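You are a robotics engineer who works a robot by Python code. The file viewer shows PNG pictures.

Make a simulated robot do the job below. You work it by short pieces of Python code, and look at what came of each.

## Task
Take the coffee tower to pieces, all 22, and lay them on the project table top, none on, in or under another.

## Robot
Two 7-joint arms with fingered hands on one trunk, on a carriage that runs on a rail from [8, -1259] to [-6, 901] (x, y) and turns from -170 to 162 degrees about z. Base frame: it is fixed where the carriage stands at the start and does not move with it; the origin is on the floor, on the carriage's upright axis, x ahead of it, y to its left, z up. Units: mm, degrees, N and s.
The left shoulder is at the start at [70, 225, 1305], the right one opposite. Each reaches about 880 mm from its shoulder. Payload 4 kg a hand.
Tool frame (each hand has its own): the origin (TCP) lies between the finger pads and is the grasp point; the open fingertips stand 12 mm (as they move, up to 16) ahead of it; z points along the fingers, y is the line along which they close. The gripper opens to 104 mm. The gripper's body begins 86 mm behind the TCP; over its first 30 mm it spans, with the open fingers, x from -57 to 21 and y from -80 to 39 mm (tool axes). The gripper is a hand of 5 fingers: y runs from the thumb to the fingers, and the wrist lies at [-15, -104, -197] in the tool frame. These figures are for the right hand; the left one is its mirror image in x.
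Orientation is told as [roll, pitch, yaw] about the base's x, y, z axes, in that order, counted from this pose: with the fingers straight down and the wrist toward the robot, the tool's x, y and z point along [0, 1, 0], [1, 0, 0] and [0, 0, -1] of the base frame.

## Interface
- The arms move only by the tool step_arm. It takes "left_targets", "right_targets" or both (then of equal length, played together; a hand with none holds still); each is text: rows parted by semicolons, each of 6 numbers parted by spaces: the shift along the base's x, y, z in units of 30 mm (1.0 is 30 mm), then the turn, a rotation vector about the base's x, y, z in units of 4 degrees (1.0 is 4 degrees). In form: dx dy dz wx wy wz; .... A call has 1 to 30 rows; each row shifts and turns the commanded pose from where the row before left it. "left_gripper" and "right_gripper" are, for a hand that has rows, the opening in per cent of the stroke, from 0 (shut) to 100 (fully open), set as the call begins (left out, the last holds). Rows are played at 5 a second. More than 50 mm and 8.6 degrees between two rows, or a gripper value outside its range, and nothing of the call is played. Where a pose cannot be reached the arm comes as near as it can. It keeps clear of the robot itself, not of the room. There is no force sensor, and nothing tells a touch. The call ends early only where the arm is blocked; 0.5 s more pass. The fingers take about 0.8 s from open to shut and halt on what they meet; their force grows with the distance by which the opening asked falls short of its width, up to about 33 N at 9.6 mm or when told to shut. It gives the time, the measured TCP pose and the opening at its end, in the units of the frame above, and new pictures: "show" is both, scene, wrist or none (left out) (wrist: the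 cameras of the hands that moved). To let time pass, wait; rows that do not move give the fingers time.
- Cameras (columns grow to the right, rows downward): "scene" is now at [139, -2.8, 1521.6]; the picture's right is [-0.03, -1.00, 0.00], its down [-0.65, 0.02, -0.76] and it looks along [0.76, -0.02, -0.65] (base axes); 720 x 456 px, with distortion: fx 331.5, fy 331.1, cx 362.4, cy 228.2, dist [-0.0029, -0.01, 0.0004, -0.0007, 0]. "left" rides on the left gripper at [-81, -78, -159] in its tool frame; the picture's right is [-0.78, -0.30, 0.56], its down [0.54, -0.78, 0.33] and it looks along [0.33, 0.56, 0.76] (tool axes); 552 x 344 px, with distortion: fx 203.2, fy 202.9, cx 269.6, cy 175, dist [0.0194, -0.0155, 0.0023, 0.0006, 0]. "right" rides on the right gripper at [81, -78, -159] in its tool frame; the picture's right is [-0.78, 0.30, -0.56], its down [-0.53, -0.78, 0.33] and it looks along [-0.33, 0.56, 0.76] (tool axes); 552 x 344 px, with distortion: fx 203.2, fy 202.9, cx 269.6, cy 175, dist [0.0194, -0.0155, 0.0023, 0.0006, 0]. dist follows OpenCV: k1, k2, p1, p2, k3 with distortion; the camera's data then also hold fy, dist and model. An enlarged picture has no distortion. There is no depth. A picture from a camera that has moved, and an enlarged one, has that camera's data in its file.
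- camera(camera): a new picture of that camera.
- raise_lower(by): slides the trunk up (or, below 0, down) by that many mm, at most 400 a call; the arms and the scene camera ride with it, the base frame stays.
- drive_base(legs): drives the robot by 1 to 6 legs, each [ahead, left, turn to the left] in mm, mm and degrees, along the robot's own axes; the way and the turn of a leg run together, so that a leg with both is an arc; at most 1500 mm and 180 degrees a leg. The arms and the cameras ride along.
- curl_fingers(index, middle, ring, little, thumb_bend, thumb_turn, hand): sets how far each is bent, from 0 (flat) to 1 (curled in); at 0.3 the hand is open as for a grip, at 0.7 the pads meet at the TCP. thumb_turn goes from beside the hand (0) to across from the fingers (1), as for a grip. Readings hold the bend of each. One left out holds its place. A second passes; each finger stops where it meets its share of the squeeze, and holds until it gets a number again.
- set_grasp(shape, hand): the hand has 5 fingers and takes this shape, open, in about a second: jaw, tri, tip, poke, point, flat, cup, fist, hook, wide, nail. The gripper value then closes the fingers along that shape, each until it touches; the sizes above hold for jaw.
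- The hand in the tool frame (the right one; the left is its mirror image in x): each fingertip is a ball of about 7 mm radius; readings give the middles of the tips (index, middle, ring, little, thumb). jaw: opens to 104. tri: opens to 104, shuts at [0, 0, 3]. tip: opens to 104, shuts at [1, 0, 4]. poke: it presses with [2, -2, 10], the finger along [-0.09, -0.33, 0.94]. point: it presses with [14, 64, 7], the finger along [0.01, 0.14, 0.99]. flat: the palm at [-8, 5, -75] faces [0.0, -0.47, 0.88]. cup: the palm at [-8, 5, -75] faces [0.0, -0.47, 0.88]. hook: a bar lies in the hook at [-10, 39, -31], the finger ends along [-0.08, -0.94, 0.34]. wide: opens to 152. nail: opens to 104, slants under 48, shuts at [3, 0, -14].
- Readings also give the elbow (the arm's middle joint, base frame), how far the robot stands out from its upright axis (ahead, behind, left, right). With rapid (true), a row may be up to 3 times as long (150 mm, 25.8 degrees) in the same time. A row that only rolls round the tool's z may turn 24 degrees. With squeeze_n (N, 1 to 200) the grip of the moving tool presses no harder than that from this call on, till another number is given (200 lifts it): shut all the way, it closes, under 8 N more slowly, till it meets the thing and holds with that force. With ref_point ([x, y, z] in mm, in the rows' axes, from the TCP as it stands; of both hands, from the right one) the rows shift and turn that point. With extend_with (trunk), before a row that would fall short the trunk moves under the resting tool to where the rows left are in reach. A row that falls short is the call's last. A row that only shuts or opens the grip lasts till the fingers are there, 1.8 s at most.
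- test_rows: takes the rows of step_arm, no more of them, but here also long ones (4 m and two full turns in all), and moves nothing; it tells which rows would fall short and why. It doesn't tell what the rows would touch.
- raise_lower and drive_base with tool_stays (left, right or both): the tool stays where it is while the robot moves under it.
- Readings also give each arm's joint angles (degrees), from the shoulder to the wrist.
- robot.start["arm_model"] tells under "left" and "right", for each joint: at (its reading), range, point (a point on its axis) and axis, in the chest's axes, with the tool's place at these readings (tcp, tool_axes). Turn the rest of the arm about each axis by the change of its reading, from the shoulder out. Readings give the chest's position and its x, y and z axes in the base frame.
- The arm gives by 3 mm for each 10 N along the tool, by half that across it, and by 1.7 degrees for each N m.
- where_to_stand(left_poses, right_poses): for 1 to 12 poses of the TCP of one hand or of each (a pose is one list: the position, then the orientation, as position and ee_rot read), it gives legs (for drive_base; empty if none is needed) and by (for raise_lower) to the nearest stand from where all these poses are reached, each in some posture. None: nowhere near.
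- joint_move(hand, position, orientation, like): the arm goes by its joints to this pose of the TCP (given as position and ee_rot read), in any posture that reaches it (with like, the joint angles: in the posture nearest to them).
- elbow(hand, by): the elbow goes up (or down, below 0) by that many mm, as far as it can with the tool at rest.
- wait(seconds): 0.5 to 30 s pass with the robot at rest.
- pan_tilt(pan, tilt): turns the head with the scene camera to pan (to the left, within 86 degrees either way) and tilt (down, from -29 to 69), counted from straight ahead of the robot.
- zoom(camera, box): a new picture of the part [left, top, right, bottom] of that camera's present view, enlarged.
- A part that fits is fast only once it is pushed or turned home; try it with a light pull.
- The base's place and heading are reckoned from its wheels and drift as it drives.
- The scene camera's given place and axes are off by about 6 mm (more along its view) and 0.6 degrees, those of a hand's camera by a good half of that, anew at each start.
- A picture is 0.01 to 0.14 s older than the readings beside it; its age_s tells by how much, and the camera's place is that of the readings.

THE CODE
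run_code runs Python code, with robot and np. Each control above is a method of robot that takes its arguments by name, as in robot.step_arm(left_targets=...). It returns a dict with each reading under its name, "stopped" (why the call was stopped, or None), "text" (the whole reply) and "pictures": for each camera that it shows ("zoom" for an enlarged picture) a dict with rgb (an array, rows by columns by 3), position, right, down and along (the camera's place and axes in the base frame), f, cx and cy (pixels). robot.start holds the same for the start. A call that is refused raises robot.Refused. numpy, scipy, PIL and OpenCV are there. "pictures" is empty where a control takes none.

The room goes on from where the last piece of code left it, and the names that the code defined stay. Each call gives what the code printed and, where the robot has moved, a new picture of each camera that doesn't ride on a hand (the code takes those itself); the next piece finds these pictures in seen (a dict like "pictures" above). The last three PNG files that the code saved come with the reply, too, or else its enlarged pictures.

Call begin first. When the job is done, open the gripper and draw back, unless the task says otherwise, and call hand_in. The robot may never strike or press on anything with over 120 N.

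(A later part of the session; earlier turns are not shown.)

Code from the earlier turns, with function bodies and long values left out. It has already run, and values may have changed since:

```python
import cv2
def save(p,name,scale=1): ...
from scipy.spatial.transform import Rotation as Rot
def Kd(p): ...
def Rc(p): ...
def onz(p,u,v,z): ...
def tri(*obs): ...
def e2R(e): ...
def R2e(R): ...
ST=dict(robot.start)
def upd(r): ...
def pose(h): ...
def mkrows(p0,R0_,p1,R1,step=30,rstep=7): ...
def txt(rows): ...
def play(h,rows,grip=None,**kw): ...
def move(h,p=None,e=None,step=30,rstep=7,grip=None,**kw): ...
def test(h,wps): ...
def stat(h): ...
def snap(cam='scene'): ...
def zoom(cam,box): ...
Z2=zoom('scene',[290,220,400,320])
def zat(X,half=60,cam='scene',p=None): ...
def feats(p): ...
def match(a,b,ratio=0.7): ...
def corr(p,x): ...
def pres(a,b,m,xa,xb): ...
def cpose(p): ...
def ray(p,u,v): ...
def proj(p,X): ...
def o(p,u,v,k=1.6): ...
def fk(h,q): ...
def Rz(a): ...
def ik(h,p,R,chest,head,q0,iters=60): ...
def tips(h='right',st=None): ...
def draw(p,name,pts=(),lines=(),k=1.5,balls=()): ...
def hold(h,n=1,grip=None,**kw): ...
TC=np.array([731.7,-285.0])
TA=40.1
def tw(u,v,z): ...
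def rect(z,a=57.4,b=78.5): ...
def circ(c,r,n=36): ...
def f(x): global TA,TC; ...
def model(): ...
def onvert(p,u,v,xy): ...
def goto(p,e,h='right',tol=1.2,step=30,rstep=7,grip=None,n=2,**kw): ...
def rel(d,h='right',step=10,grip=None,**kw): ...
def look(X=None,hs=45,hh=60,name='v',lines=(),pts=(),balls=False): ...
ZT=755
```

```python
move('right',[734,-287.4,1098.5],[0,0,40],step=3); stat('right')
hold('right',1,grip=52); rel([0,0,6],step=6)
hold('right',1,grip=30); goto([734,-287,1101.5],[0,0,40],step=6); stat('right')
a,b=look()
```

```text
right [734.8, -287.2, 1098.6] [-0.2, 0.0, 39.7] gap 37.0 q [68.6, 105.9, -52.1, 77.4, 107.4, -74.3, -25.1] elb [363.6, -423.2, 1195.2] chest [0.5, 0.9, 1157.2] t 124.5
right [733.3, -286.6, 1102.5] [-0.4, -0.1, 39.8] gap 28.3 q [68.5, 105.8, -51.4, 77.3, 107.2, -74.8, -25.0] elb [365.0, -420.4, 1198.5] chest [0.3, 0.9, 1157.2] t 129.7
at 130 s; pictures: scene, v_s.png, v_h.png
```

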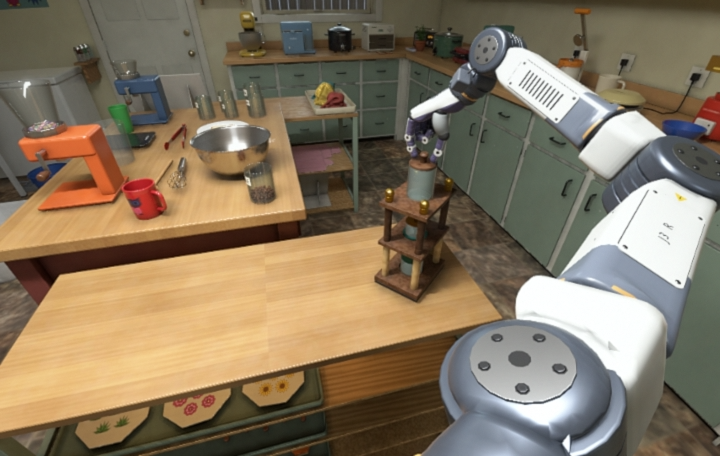

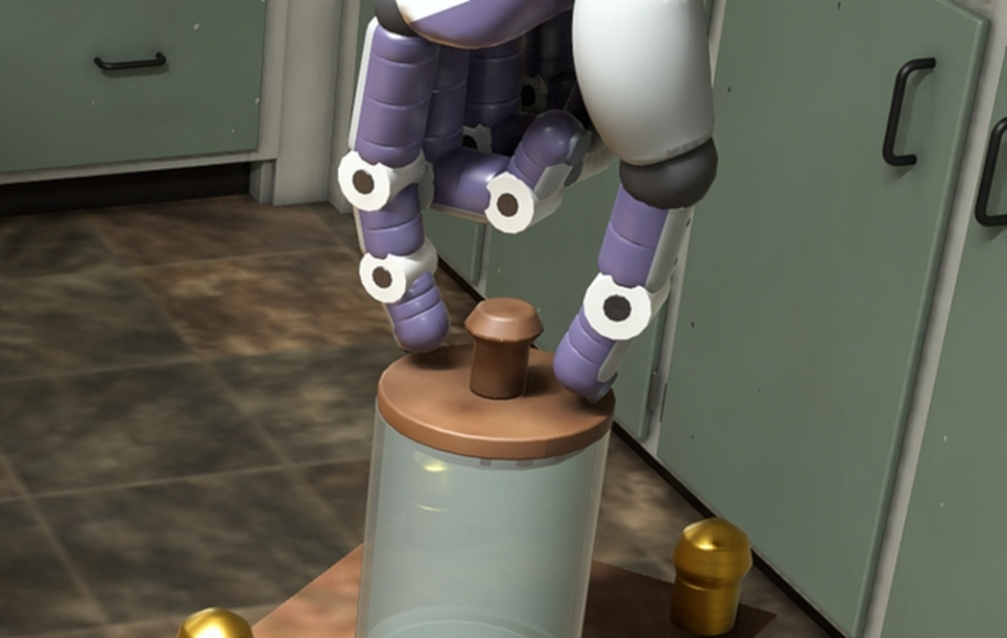

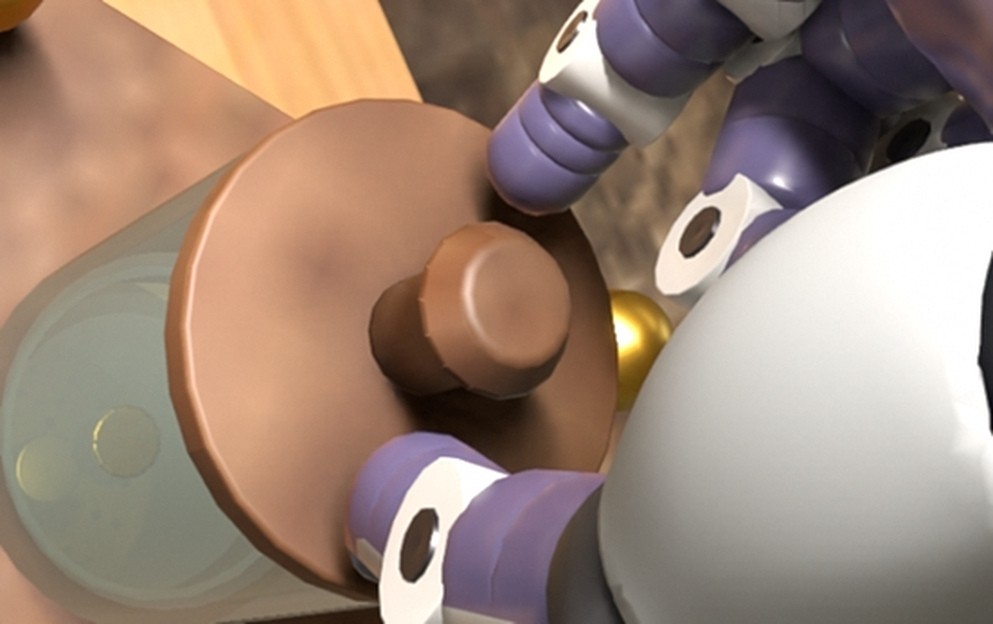

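```python
hold('right',1,grip=0,squeeze_n=10); hold('right',2); stat('right'); print(ST['right_fingertips'])
if ST['right_finger_gap']<21:
    rel([0,0,20],step=4); stat('right')
a,b=look()
```

```text
right [733.4, -286.7, 1102.3] [-0.3, -0.1, 39.8] gap 8.9 q [68.5, 105.8, -51.4, 77.3, 107.2, -74.8, -25.0] elb [365.0, -420.4, 1198.5] chest [0.5, 0.9, 1157.2] t 132.0
[[1.5, 10.2, 4.9], [-8.7, -3.3, -57.9], [-24.6, -6.1, -64.5], [-35.8, -7.0, -70.4], [0.3, -13.2, 2.7]]
right [734.5, -288.5, 1122.4] [-0.4, -0.1, 39.8] gap 8.9 q [68.1, 104.4, -46.6, 75.6, 105.2, -78.8, -24.3] elb [369.9, -416.1, 1195.5] chest [0.4, 0.9, 1157.2] t 133.4
at 133 s; pictures: scene, v_s.png, v_h.png
```

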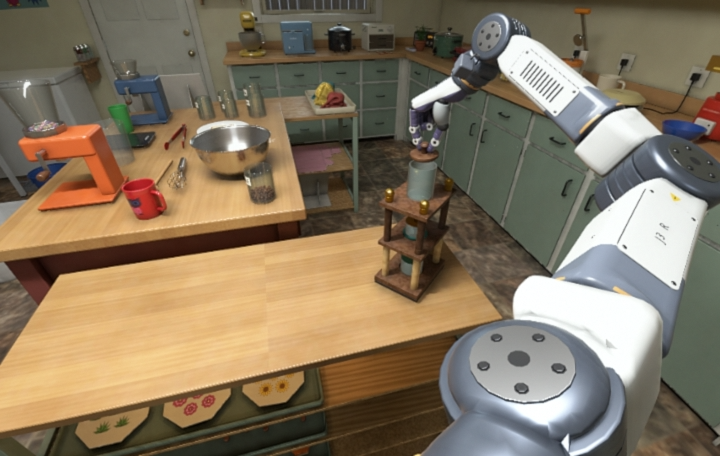

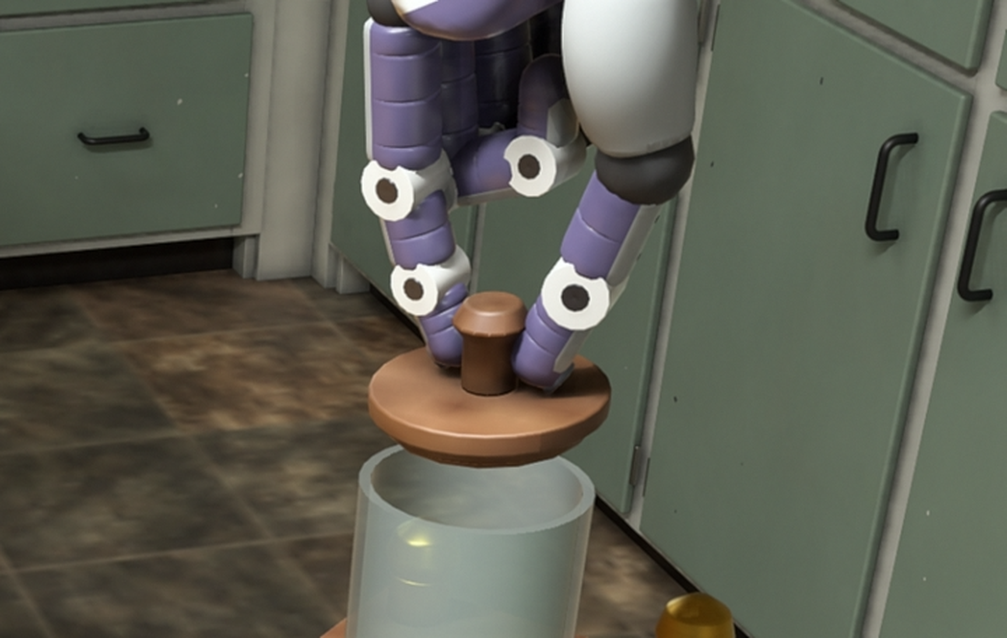

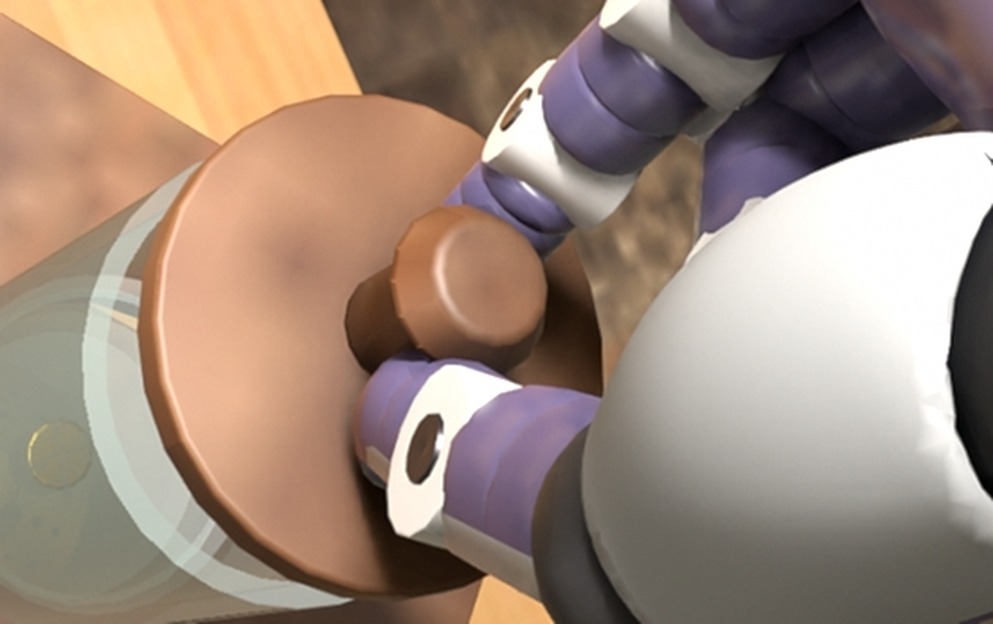

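```python
def head_to(X):
    d=np.array(X,float)-(np.array(ST['chest position'])+[100,30,230])
    pan=np.degrees(np.arctan2(d[1],d[0]))-ST['robot x, y, heading'][2]; tilt=np.degrees(np.arctan2(-d[2],np.hypot(*d[:2])))
    upd(robot.pan_tilt(pan=float(np.clip(pan,-85,85)),tilt=float(np.clip(tilt,-20,65))))
print(test('right',[([734,-287,1150],[0,0,40]),([800,0,1100],[0,0,30]),([860,110,900],[0,0,25]),([860,110,785],[0,0,25])]))
upd(robot.pan_tilt(pan=-42,tilt=38))
rel([0,0,25]); move('right',[800,-50,1120],[0,0,30],step=25); move('right',[860,110,900],[0,0,25],step=25)
goto([860,110,805],[0,0,25],step=15); stat('right')
P=pose('right')[0]
a,b=look(lines=[circ([P[0],P[1],ZT],26)])
```

```text
every row is in reach
right fingertips at the last pose, as now bent (base frame): [[868.0, 117.0, 781.0], [862.0, 103.0, 844.0], [867.0, 87.0, 851.0], [871.0, 76.0, 855.0], [848.0, 106.0, 783.0]]
right [860.3, 110.0, 804.2] [0.1, 0.5, 24.8] gap 11.3 q [57.3, 40.8, -45.7, 48.2, 47.9, -53.3, 17.6] elb [512.0, -135.5, 1020.4] chest [0.1, -0.5, 1152.7] t 143.8
at 144 s; pictures: scene, v_s.png, v_h.png
```

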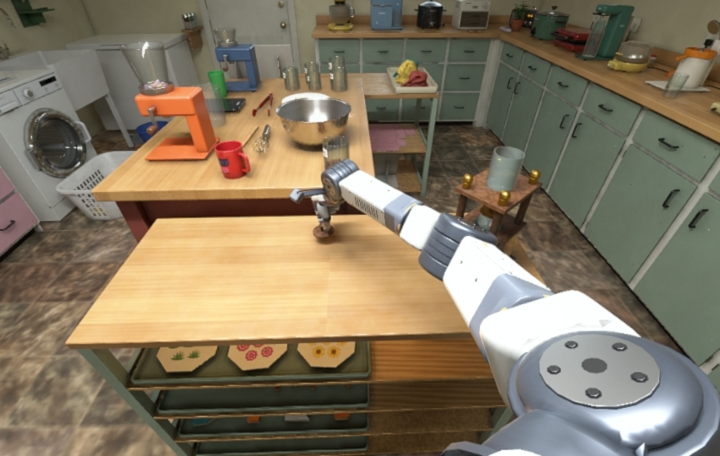

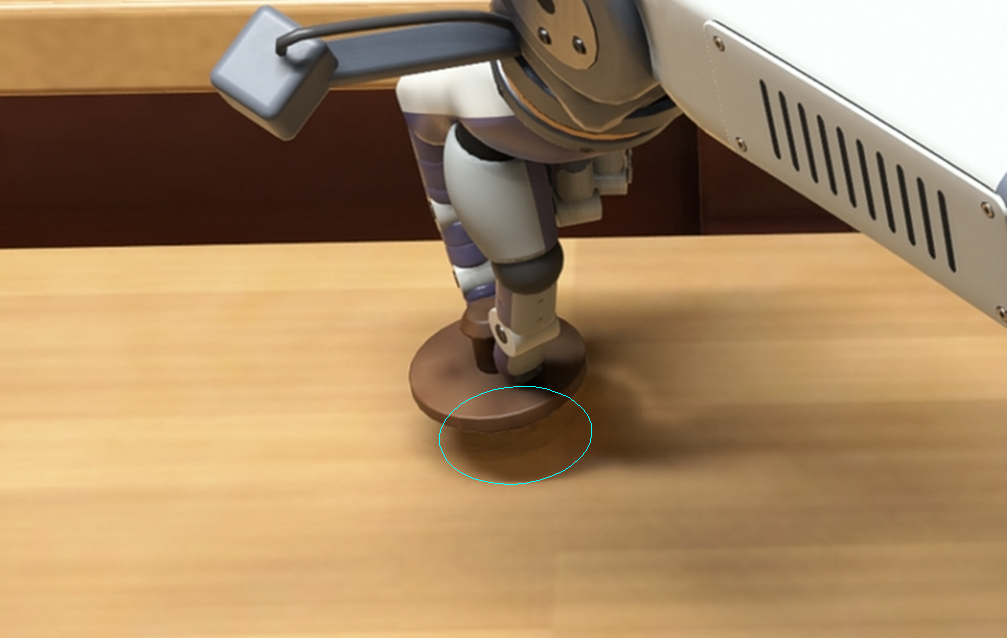

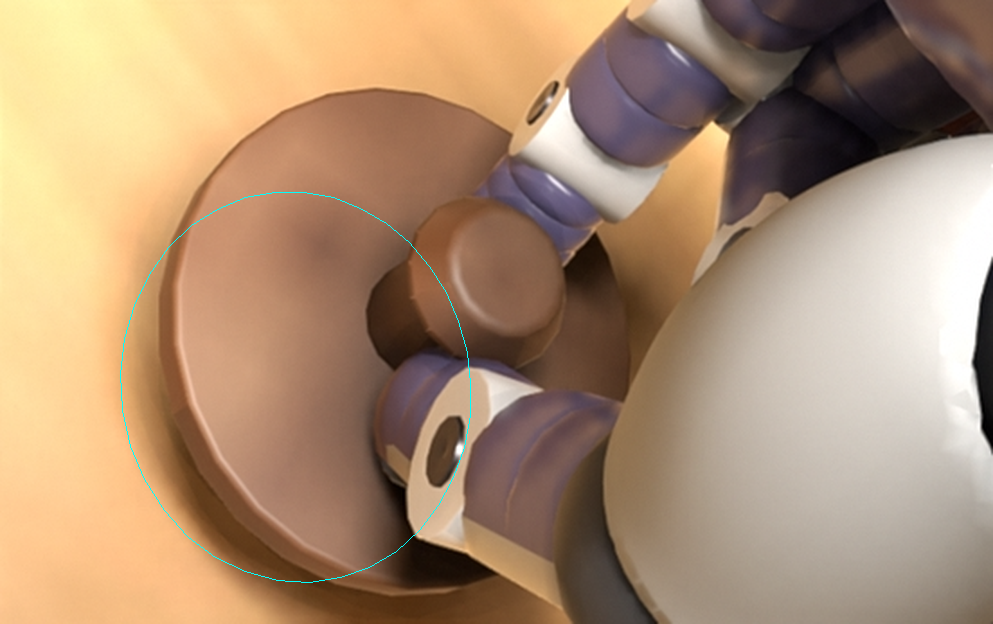

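```python
def hz(box=None,half=46):
    if box is None:
        u,v=253,150; box=[u-half,v-half*344/552,u+half,v+half*344/552]
    return zoom('right',box)
ph=snap('right'); print(proj(ph,pose('right')[0]))
u,v=proj(ph,pose('right')[0])[0]; HB=[u-60,v-37,u+60,v+37]
def gray(p): return cv2.cvtColor(p['rgb'].astype(np.uint8),cv2.COLOR_RGB2GRAY).astype(np.float32)
def edges(p):
    g=cv2.GaussianBlur(np.log(gray(p)+10),(0,0),1.2); return np.hypot(cv2.Sobel(g,cv2.CV_32F,1,0),cv2.Sobel(g,cv2.CV_32F,0,1))
def shift(a,b,box,m=25):
    x0,y0,x1,y1=[int(x) for x in box];A=edges(a);B=edges(b)
    B=cv2.copyMakeBorder(B,m,m,m,m,cv2.BORDER_REPLICATE)
    r=cv2.matchTemplate(B[y0:y1+2*m,x0:x1+2*m],A[y0:y1,x0:x1],cv2.TM_CCOEFF_NORMED)
    _,mx,_,(i,j)=cv2.minMaxLoc(r)
    def sub(a_,b_,c_): return 0.5*(a_-c_)/(a_-2*b_+c_)
    dx=sub(*r[j,i-1:i+2]) if 0<i<2*m else 0; dy=sub(*r[j-1:j+2,i]) if 0<j<2*m else 0
    return np.array([i+dx-m,j+dy-m]),mx
rel([0,0,-8],step=4)
ref=hz(HB)
for i in range(7):
    rel([0,0,-2]); c=hz(HB); sh,q=shift(ref,c,[80,60,190,300]); print(ST['right_position'],ST['right_finger_gap'],sh,round(q,2))
    if np.linalg.norm(sh)>2.5: break
a,b=look()
```

```text
[[263.3 213.4]]
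[860.1, 110.2, 794.5] 11.3 [ 0.  -0.1] 0.99
[860.9, 108.2, 794.5] 11.3 [ 0.1 -0.1] 0.98
[859.9, 110.3, 791.7] 11.3 [ 0.1 -0.2] 0.95
[859.7, 109.6, 789.0] 11.3 [ 0.1 -0.3] 0.92
[859.7, 109.1, 787.8] 11.3 [ 0.1 -0.4] 0.86
[859.6, 109.2, 784.5] 11.3 [-0.  -1.1] 0.81
[859.8, 109.3, 783.4] 11.4 [-1.  -3.6] 0.75
at 149 s; pictures: scene, v_s.png, v_h.png
```

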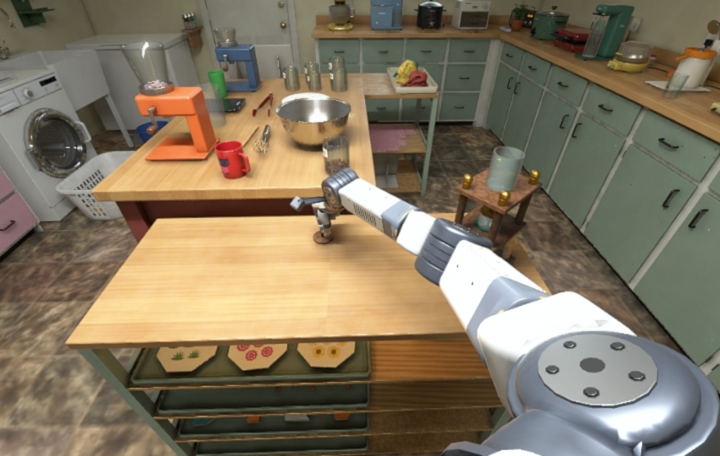

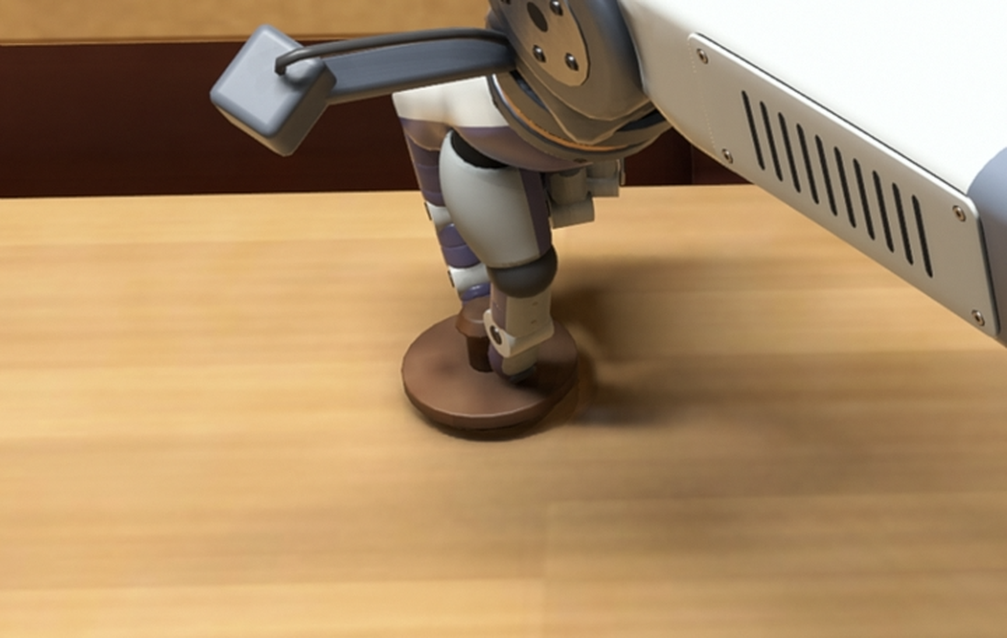

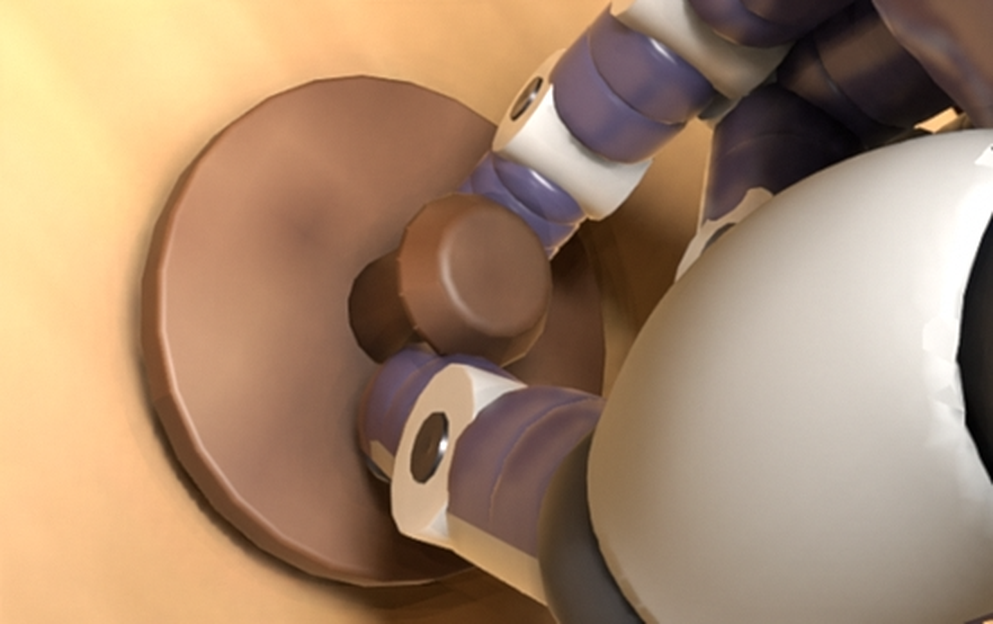

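```python
rel([0,0,1]); hold('right',1,grip=35); hold('right',1); rel([0,0,60],step=12)
PLACED={'lid':(858,114,30)}
A1=zat([858,114,770],half=50,cam='right'); save(A1,'a.png',1.8)
move('right',[760,20,950],[0,0,25]); stat('right')
r=upd(robot.elbow(hand='right',by=150)); print(r['text'][:200]); stat('right')
A2=zat([858,114,770],half=46,cam='right'); save(A2,'b.png',1.8)
move('right',[700,-100,1150],[0,0,30]); stat('right')
A3=zat([858,114,770],half=60); save(A3,'c.png',1.5)
```

```text
right [757.4, 19.3, 950.6] [-0.1, -0.1, 24.7] gap 37.9 q [49.4, 69.6, -38.9, 94.5, 57.0, -71.9, 34.3] elb [487.4, -292.0, 1078.7] chest [0.1, -0.1, 1152.7] t 154.4
time_s: 157.2
left_position: [9.2, 600.6, 1239.4]
left_ee_rot: [0.0, 0.1, 40.8]
left_finger_gap: 104.0
left_shape: jaw
left_bend: [0.3, 0.3, 0.3, 0.3, 0.3, 0.97]
left_fingertips: [[-6.4, 57.6, 2.8], [
right [758.2, 20.1, 951.1] [-0.1, 0.0, 24.7] gap 37.9 q [131.5, 68.5, -144.7, 94.4, 75.9, -45.3, 47.5] elb [487.1, -286.0, 1232.5] chest [0.3, 0.4, 1152.4] t 157.2
right [701.5, -100.3, 1148.3] [0.3, -0.1, 30.4] gap 37.9 q [141.9, 88.2, -108.8, 98.1, 84.1, -87.3, 18.4] elb [439.7, -367.8, 1170.1] chest [0.3, 0.1, 1152.4] t 159.3
at 159 s; pictures: scene, a.png, b.png, c.png
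```

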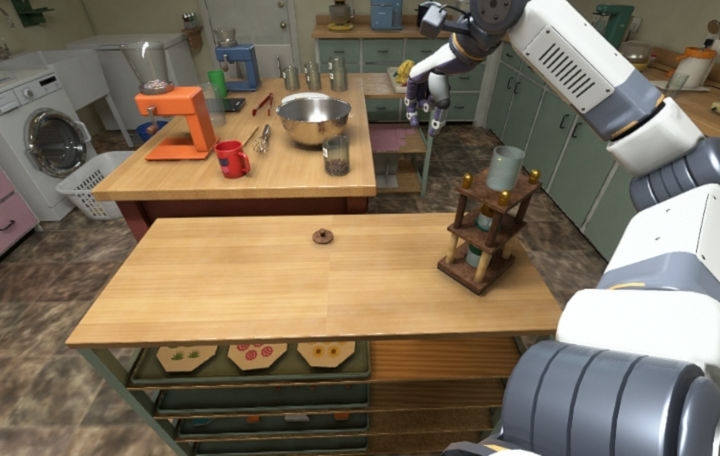

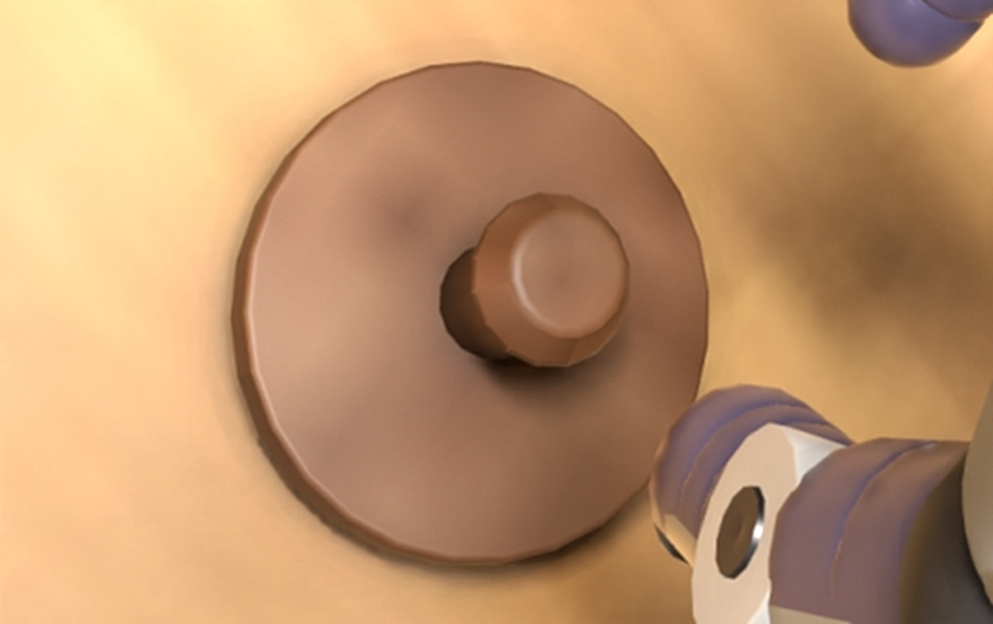

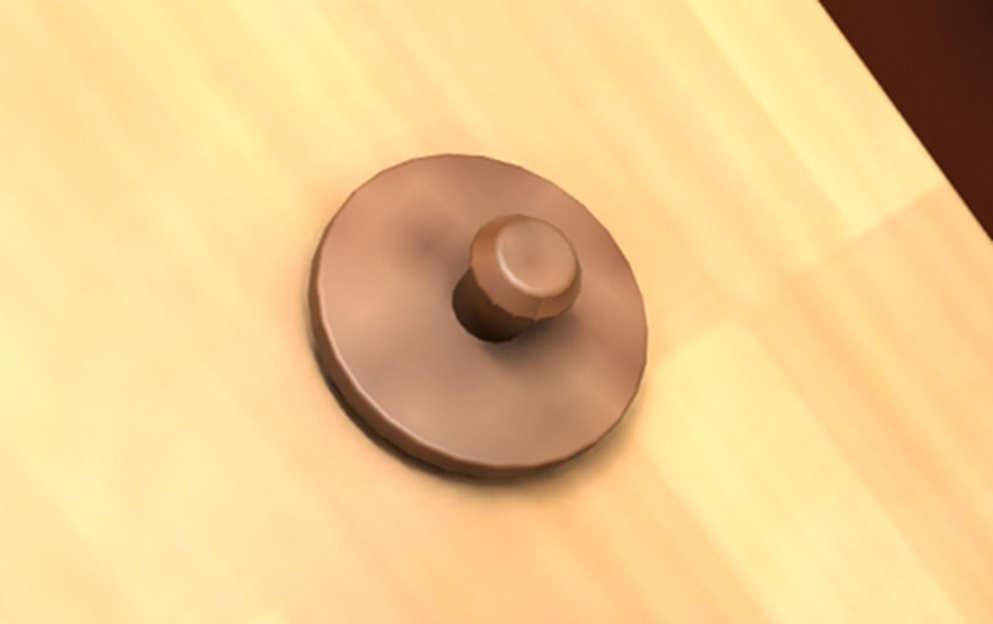

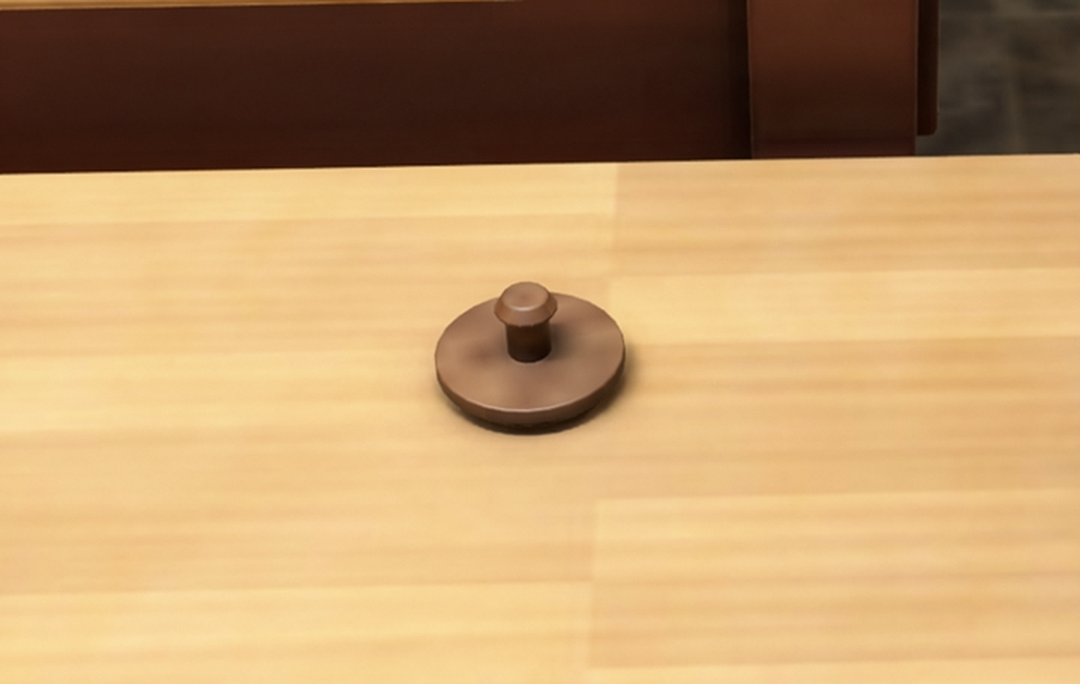

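```python
print(tri(o(A1,567,270,1.8),o(A2,535,256,1.8),o(A3,526,296,1.5)))
TOWER_TOP=1080
def armpts(h='right'):
    P,R,pts,axs=fk(h,ST[h+'_joint angles']); Rh=np.array(ST['chest axes']).T; c=np.array(ST['chest position'])
    return pts@Rh.T+c
def clear(h='right'):
    pts=armpts(h); a=np.radians(TA); U=np.array([np.cos(a),np.sin(a)]);V=np.array([np.sin(a),-np.cos(a)])
    S=np.r_[np.linspace(pts[1],pts[3],12),np.linspace(pts[3],pts[5],12)]
    d=S[:,:2]-TC; du=np.maximum(np.abs(d@U)-60,0);dv=np.maximum(np.abs(d@V)-81,0);dz=np.maximum(S[:,2]-TOWER_TOP,0)
    return round(float(np.sqrt(du**2+dv**2+dz**2).min())),round(float(S[:,2].min()-ZT))
print(clear(),armpts())
upd(robot.raise_lower(by=70,tool_stays='right')); stat('right'); print(clear())
```

```text
(array([860.5, 115.8, 786.4]), array([0.4, 0.1, 0.4]))
(206, 397) [[ 154.4  -71.9 1152.4]
 [ 200.  -125.  1152.4]
 [ 267.9 -201.  1154.9]
 [ 438.7 -367.3 1171.7]
 [ 506.5 -312.1 1228.7]
 [ 618.8 -166.8 1345.6]
 [ 647.3 -149.8 1301.7]]
right [701.9, -100.3, 1146.9] [0.2, 0.0, 30.4] gap 37.9 q [140.4, 94.2, -115.7, 103.8, 80.1, -79.7, 19.6] elb [424.4, -380.2, 1213.8] chest [0.5, 0.5, 1221.7] t 161.0
(229, 456)
at 161 s; pictures: scene
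```

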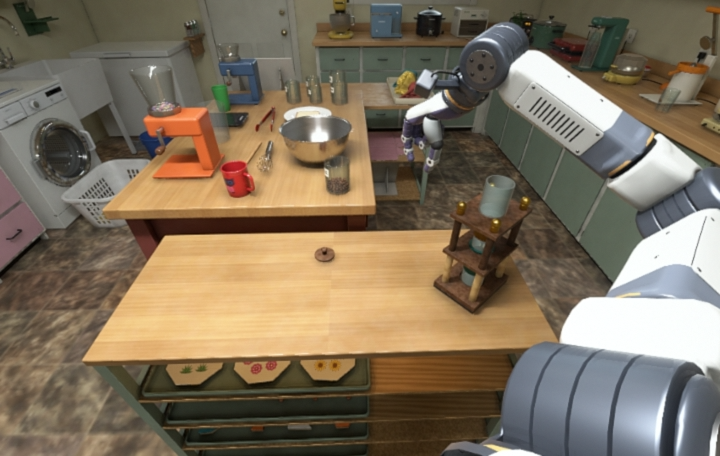

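```python
ZT=753.5
def ikok(X,e,cz=None):
    c=np.array(ST['chest position'],float)
    if cz: c[2]=cz
    q,err,pts=ik('right',X,e2R(e),c,40.6,ST['right_joint angles'],iters=100); return err<1,q,pts
print([ (y,ikok([734,-287,1055],[40,0,y])[0]) for y in (-20,0,20,40,60)])
for X in ([700,100,785],[640,30,785],[760,260,810]):
  for cz in (1220,1130):
    for roll in (-50,45):
        print(X,cz,roll,[y for y in range(-40,131,10) if ikok(X,[roll,0,y],cz)[0]])
```

```text
[(-20, np.True_), (0, np.True_), (20, np.True_), (40, np.True_), (60, np.False_)]
[700, 100, 785] 1220 -50 [-10, 0, 10, 20, 30, 40, 50, 60, 70, 80, 90, 100, 110, 120, 130]
[700, 100, 785] 1220 45 [-40, -30, -20, -10, 0, 10, 20, 30, 40, 50, 60]
[700, 100, 785] 1130 -50 [-30, -20, -10, 0, 10, 20, 30, 40, 50, 60, 70, 80, 90, 100, 110, 120, 130]
[700, 100, 785] 1130 45 [-40, -30, -20, -10, 0, 10, 20, 30, 40, 50, 60, 70]
[640, 30, 785] 1220 -50 [-40, -30, -20, -10, 0, 10, 20, 30, 40, 50, 60, 70, 80, 90, 100, 110, 120, 130]
[640, 30, 785] 1220 45 [-40, -30, -20, -10, 0, 10, 20, 30, 40, 50, 60, 70, 80]
[640, 30, 785] 1130 -50 [-40, -30, -20, -10, 0, 10, 20, 30, 40, 50, 60, 70, 80, 90, 100, 110, 120, 130]
[640, 30, 785] 1130 45 [-40, -30, -20, -10, 0, 10, 20, 30, 40, 50, 60, 70, 80, 90, 100, 110]
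[760, 260, 810] 1220 -50 [40, 50, 60, 70, 80, 90, 100, 110, 120, 130]
[760, 260, 810] 1220 45 [-40, -30, -20, -10, 0, 10, 20, 30]
[760, 260, 810] 1130 -50 [20, 30, 40, 50, 60, 70, 80, 90, 100, 110, 120, 130]
[760, 260, 810] 1130 45 [-40, -30, -20, -10, 0, 10, 20, 30, 40]
at 161 s; pictures: none, as the robot has not moved
```

```python
upd(robot.set_grasp(shape='tri',hand='right'))
upd(robot.pan_tilt(pan=-50,tilt=35))
E=[40,0,25];R=e2R(E);C=np.array([733.9,-287,1052.]);G=C-6*R[:,2]
print(test('right',[([734,-300,1170],E),(G-80*R[:,2],E),(G,E)]))
move('right',[734,-300,1170],E,step=25,grip=92); stat('right'); print(clear())
goto(G-60*R[:,2],E,step=20); stat('right')
goto(G-25*R[:,2],E,step=10); stat('right')
a,b=look(X=C,hh=80,lines=[circ([733.9,-287,1076.5],30.2)],pts=[C])
```

```text
every row is in reach
right fingertips at the last pose, as now bent (base frame): [[784.0, -259.0, 1059.0], [791.0, -269.0, 1048.0], [752.0, -343.0, 1084.0], [757.0, -354.0, 1081.0], [681.0, -314.0, 1055.0]]
right [734.0, -298.8, 1169.0] [39.8, 0.0, 25.0] gap 96.3 q [142.4, 98.7, -104.9, 52.2, 110.1, -94.4, -9.2] elb [408.9, -391.8, 1193.8] chest [0.4, 0.2, 1221.7] t 165.2
(239, 439)
right [753.2, -324.9, 1103.6] [39.8, -0.1, 24.9] gap 96.3 q [137.6, 96.0, -117.5, 39.3, 122.9, -89.0, -23.7] elb [416.7, -388.0, 1200.8] chest [0.3, 0.5, 1221.7] t 167.6
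right [741.9, -306.9, 1077.2] [40.5, 0.1, 25.5] gap 96.3 q [142.8, 102.0, -121.5, 48.7, 120.1, -85.6, -20.6] elb [400.5, -396.6, 1176.7] chest [0.3, -0.4, 1224.9] t 170.0
at 170 s; pictures: scene, v_s.png, v_h.png
```

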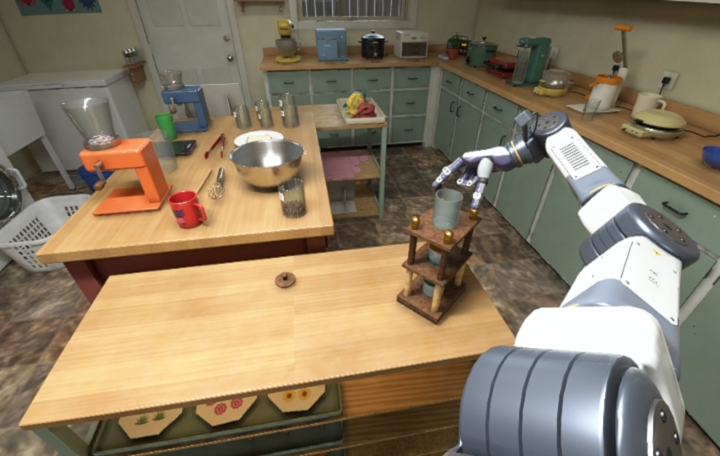

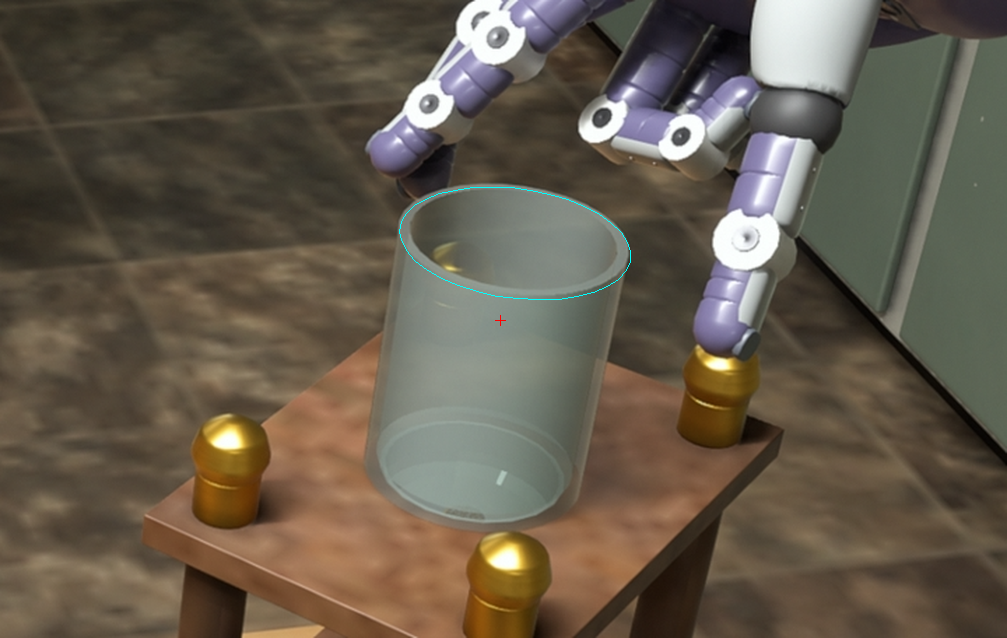

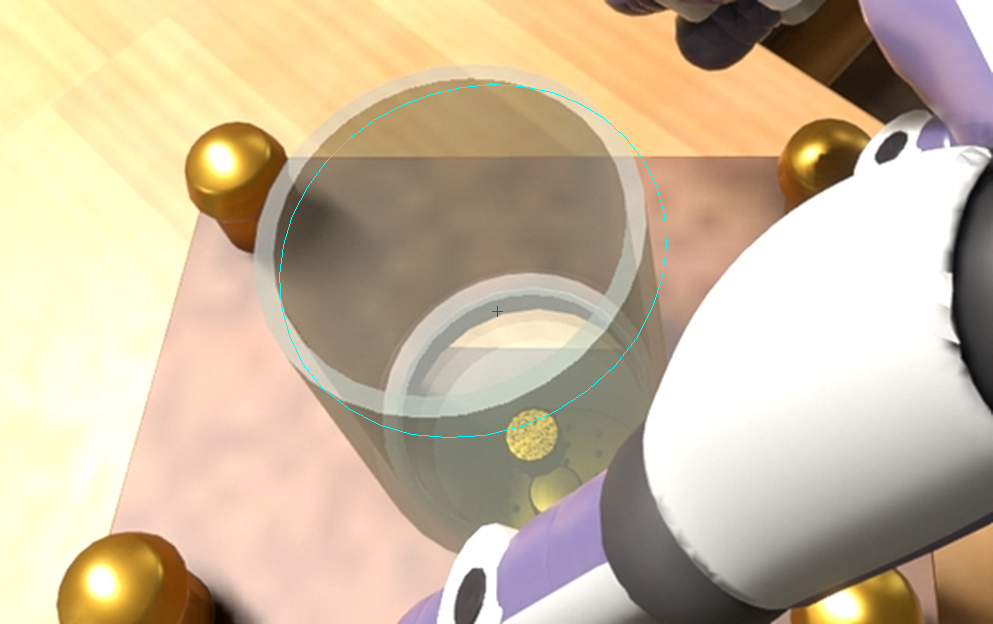

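```python
upd(robot.wait(seconds=1)); stat('right')
a,b=look(X=C,hh=80,lines=[circ([733.9,-287,1076.5],30.2),rect(1002,57.9,78.7)],pts=[C],balls=True)
```

```text
right [741.7, -306.9, 1077.2] [40.5, 0.1, 25.5] gap 96.3 q [142.7, 102.0, -121.5, 48.7, 120.1, -85.6, -20.6] elb [400.5, -396.6, 1176.7] chest [0.2, -0.5, 1224.9] t 171.0
at 171 s; pictures: scene, v_s.png, v_h.png
```

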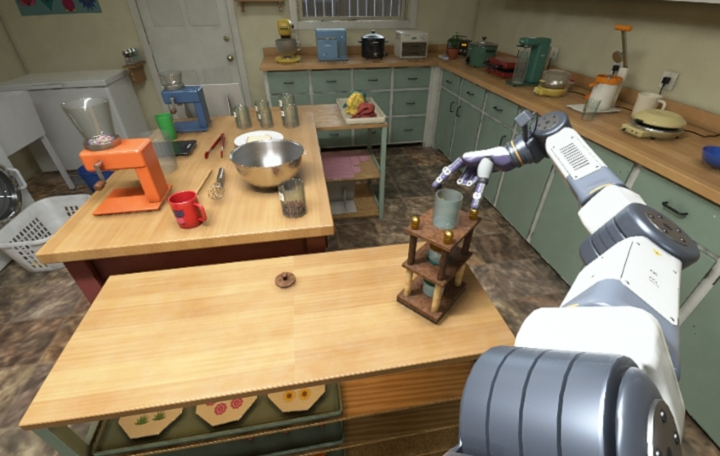

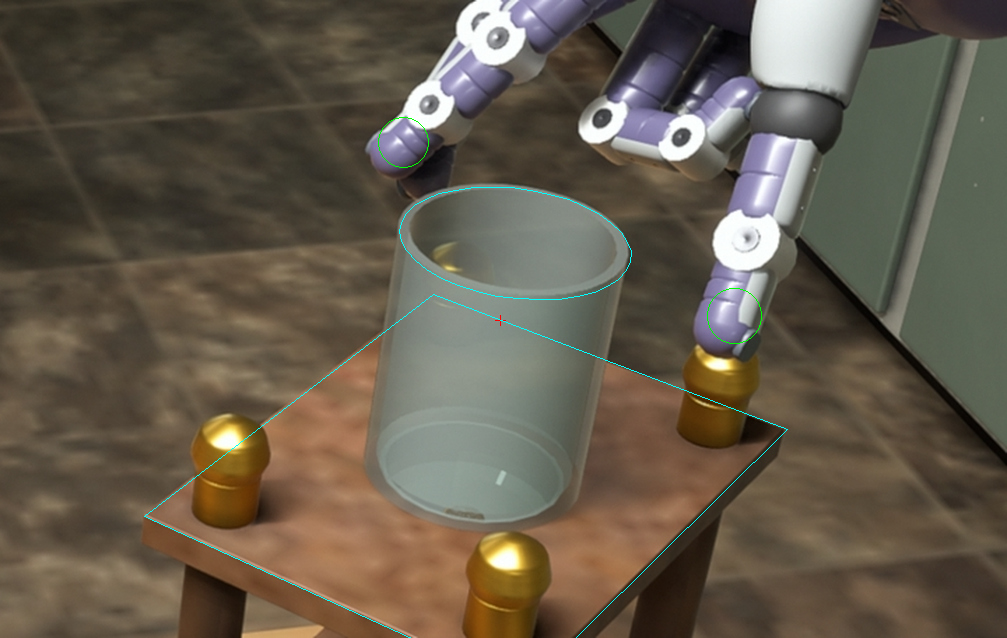

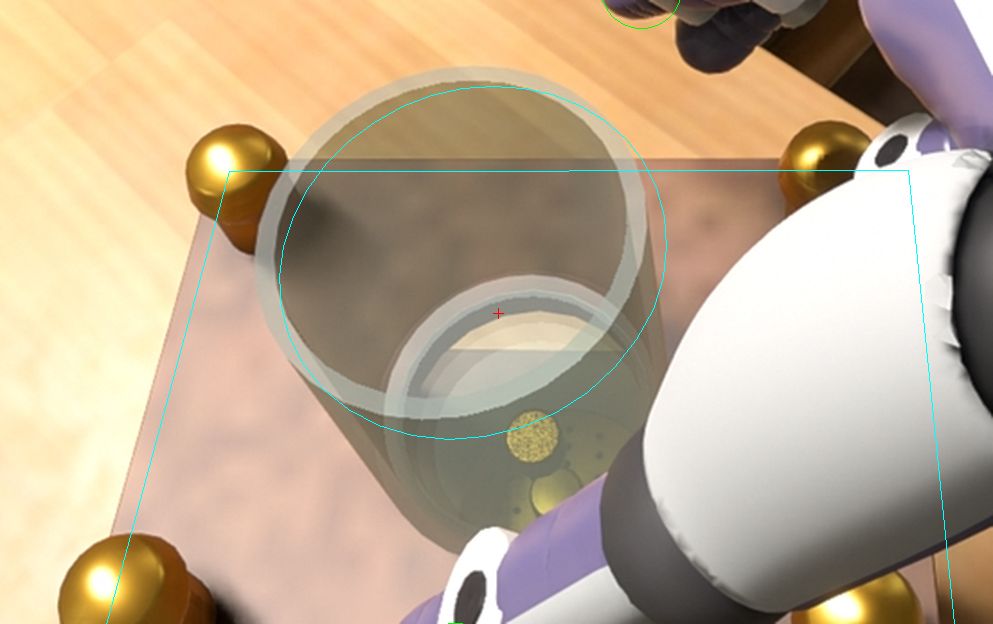

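```python
C=np.array([734.2,-285.5,1053.]);G=C-6*R[:,2]
goto(G,E,step=8); stat('right')
hold('right',1,grip=70); 
hold('right',1,grip=0,squeeze_n=18); hold('right',2); stat('right'); print(ST['right_fingertips'])
a,b=look(X=C,hh=80,lines=[circ([733.9,-287,1076.5],30.2),rect(1002,57.9,78.7)])
```

```text
right [736.0, -288.6, 1059.5] [40.1, -0.2, 25.0] gap 96.3 q [141.5, 105.7, -121.4, 56.1, 119.0, -81.3, -18.1] elb [383.3, -400.5, 1158.6] chest [0.2, -0.5, 1224.9] t 173.3
right [736.1, -288.5, 1059.1] [40.2, -0.3, 24.9] gap 49.1 q [141.5, 105.8, -121.4, 56.1, 119.0, -81.2, -18.1] elb [383.3, -400.5, 1158.6] chest [0.4, -0.5, 1224.9] t 176.6
[[9.5, 29.5, 3.8], [-8.5, 29.6, 4.3], [-25.4, -6.9, -62.3], [-36.5, -7.0, -69.9], [-0.1, -38.2, 3.4]]
at 177 s; pictures: scene, v_s.png, v_h.png
```

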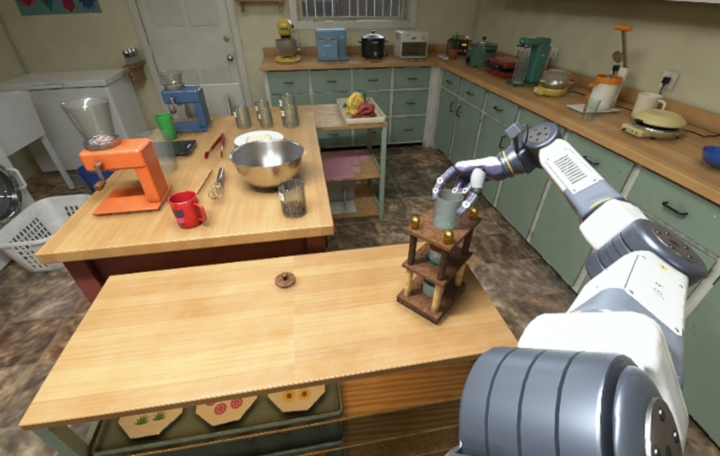

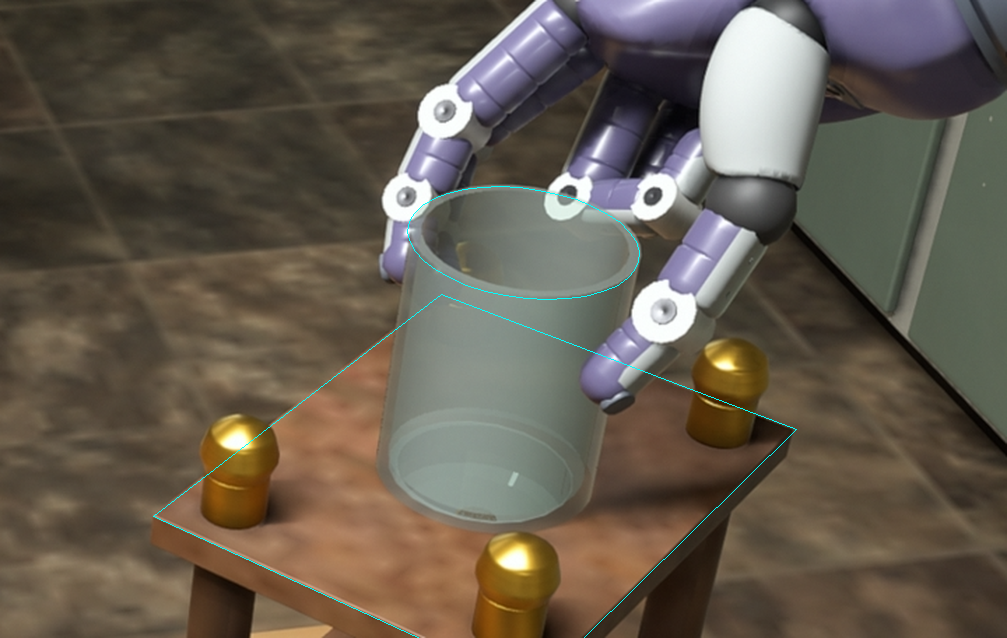

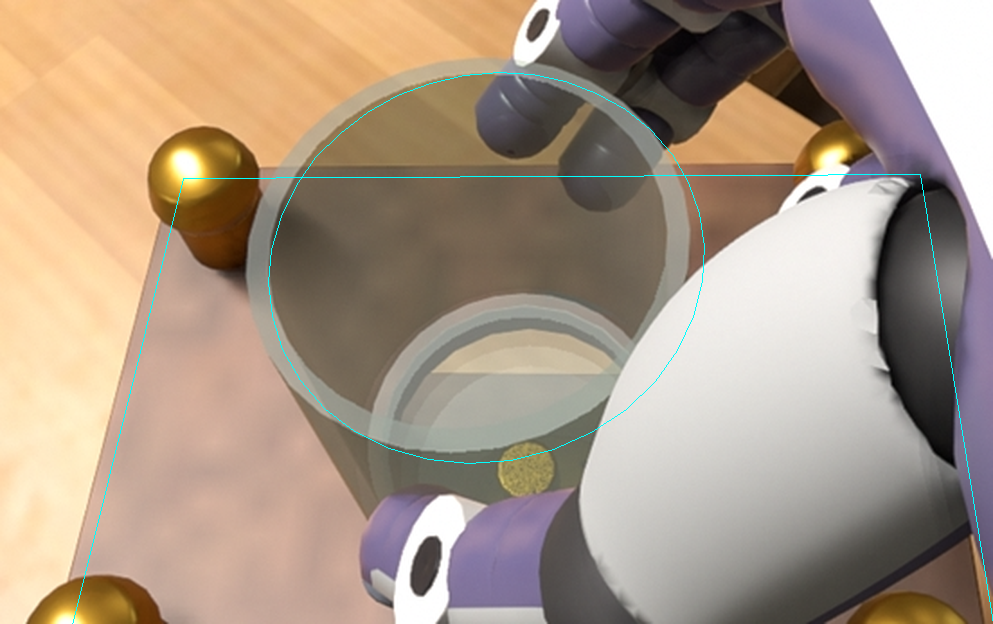

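```python
rel([0,0,12],step=3); stat('right')
a,b=look(X=C+[0,0,-20],hh=80,hs=70,lines=[circ([733.9,-287,1076.5+12],30.2),rect(1002,57.9,78.7)])
```

```text
right [734.9, -287.5, 1072.0] [40.2, -0.5, 24.8] gap 49.1 q [140.8, 105.4, -119.0, 56.7, 118.1, -82.3, -16.6] elb [385.9, -405.1, 1160.1] chest [0.4, -0.5, 1224.9] t 177.7
at 178 s; pictures: scene, v_s.png, v_h.png
```

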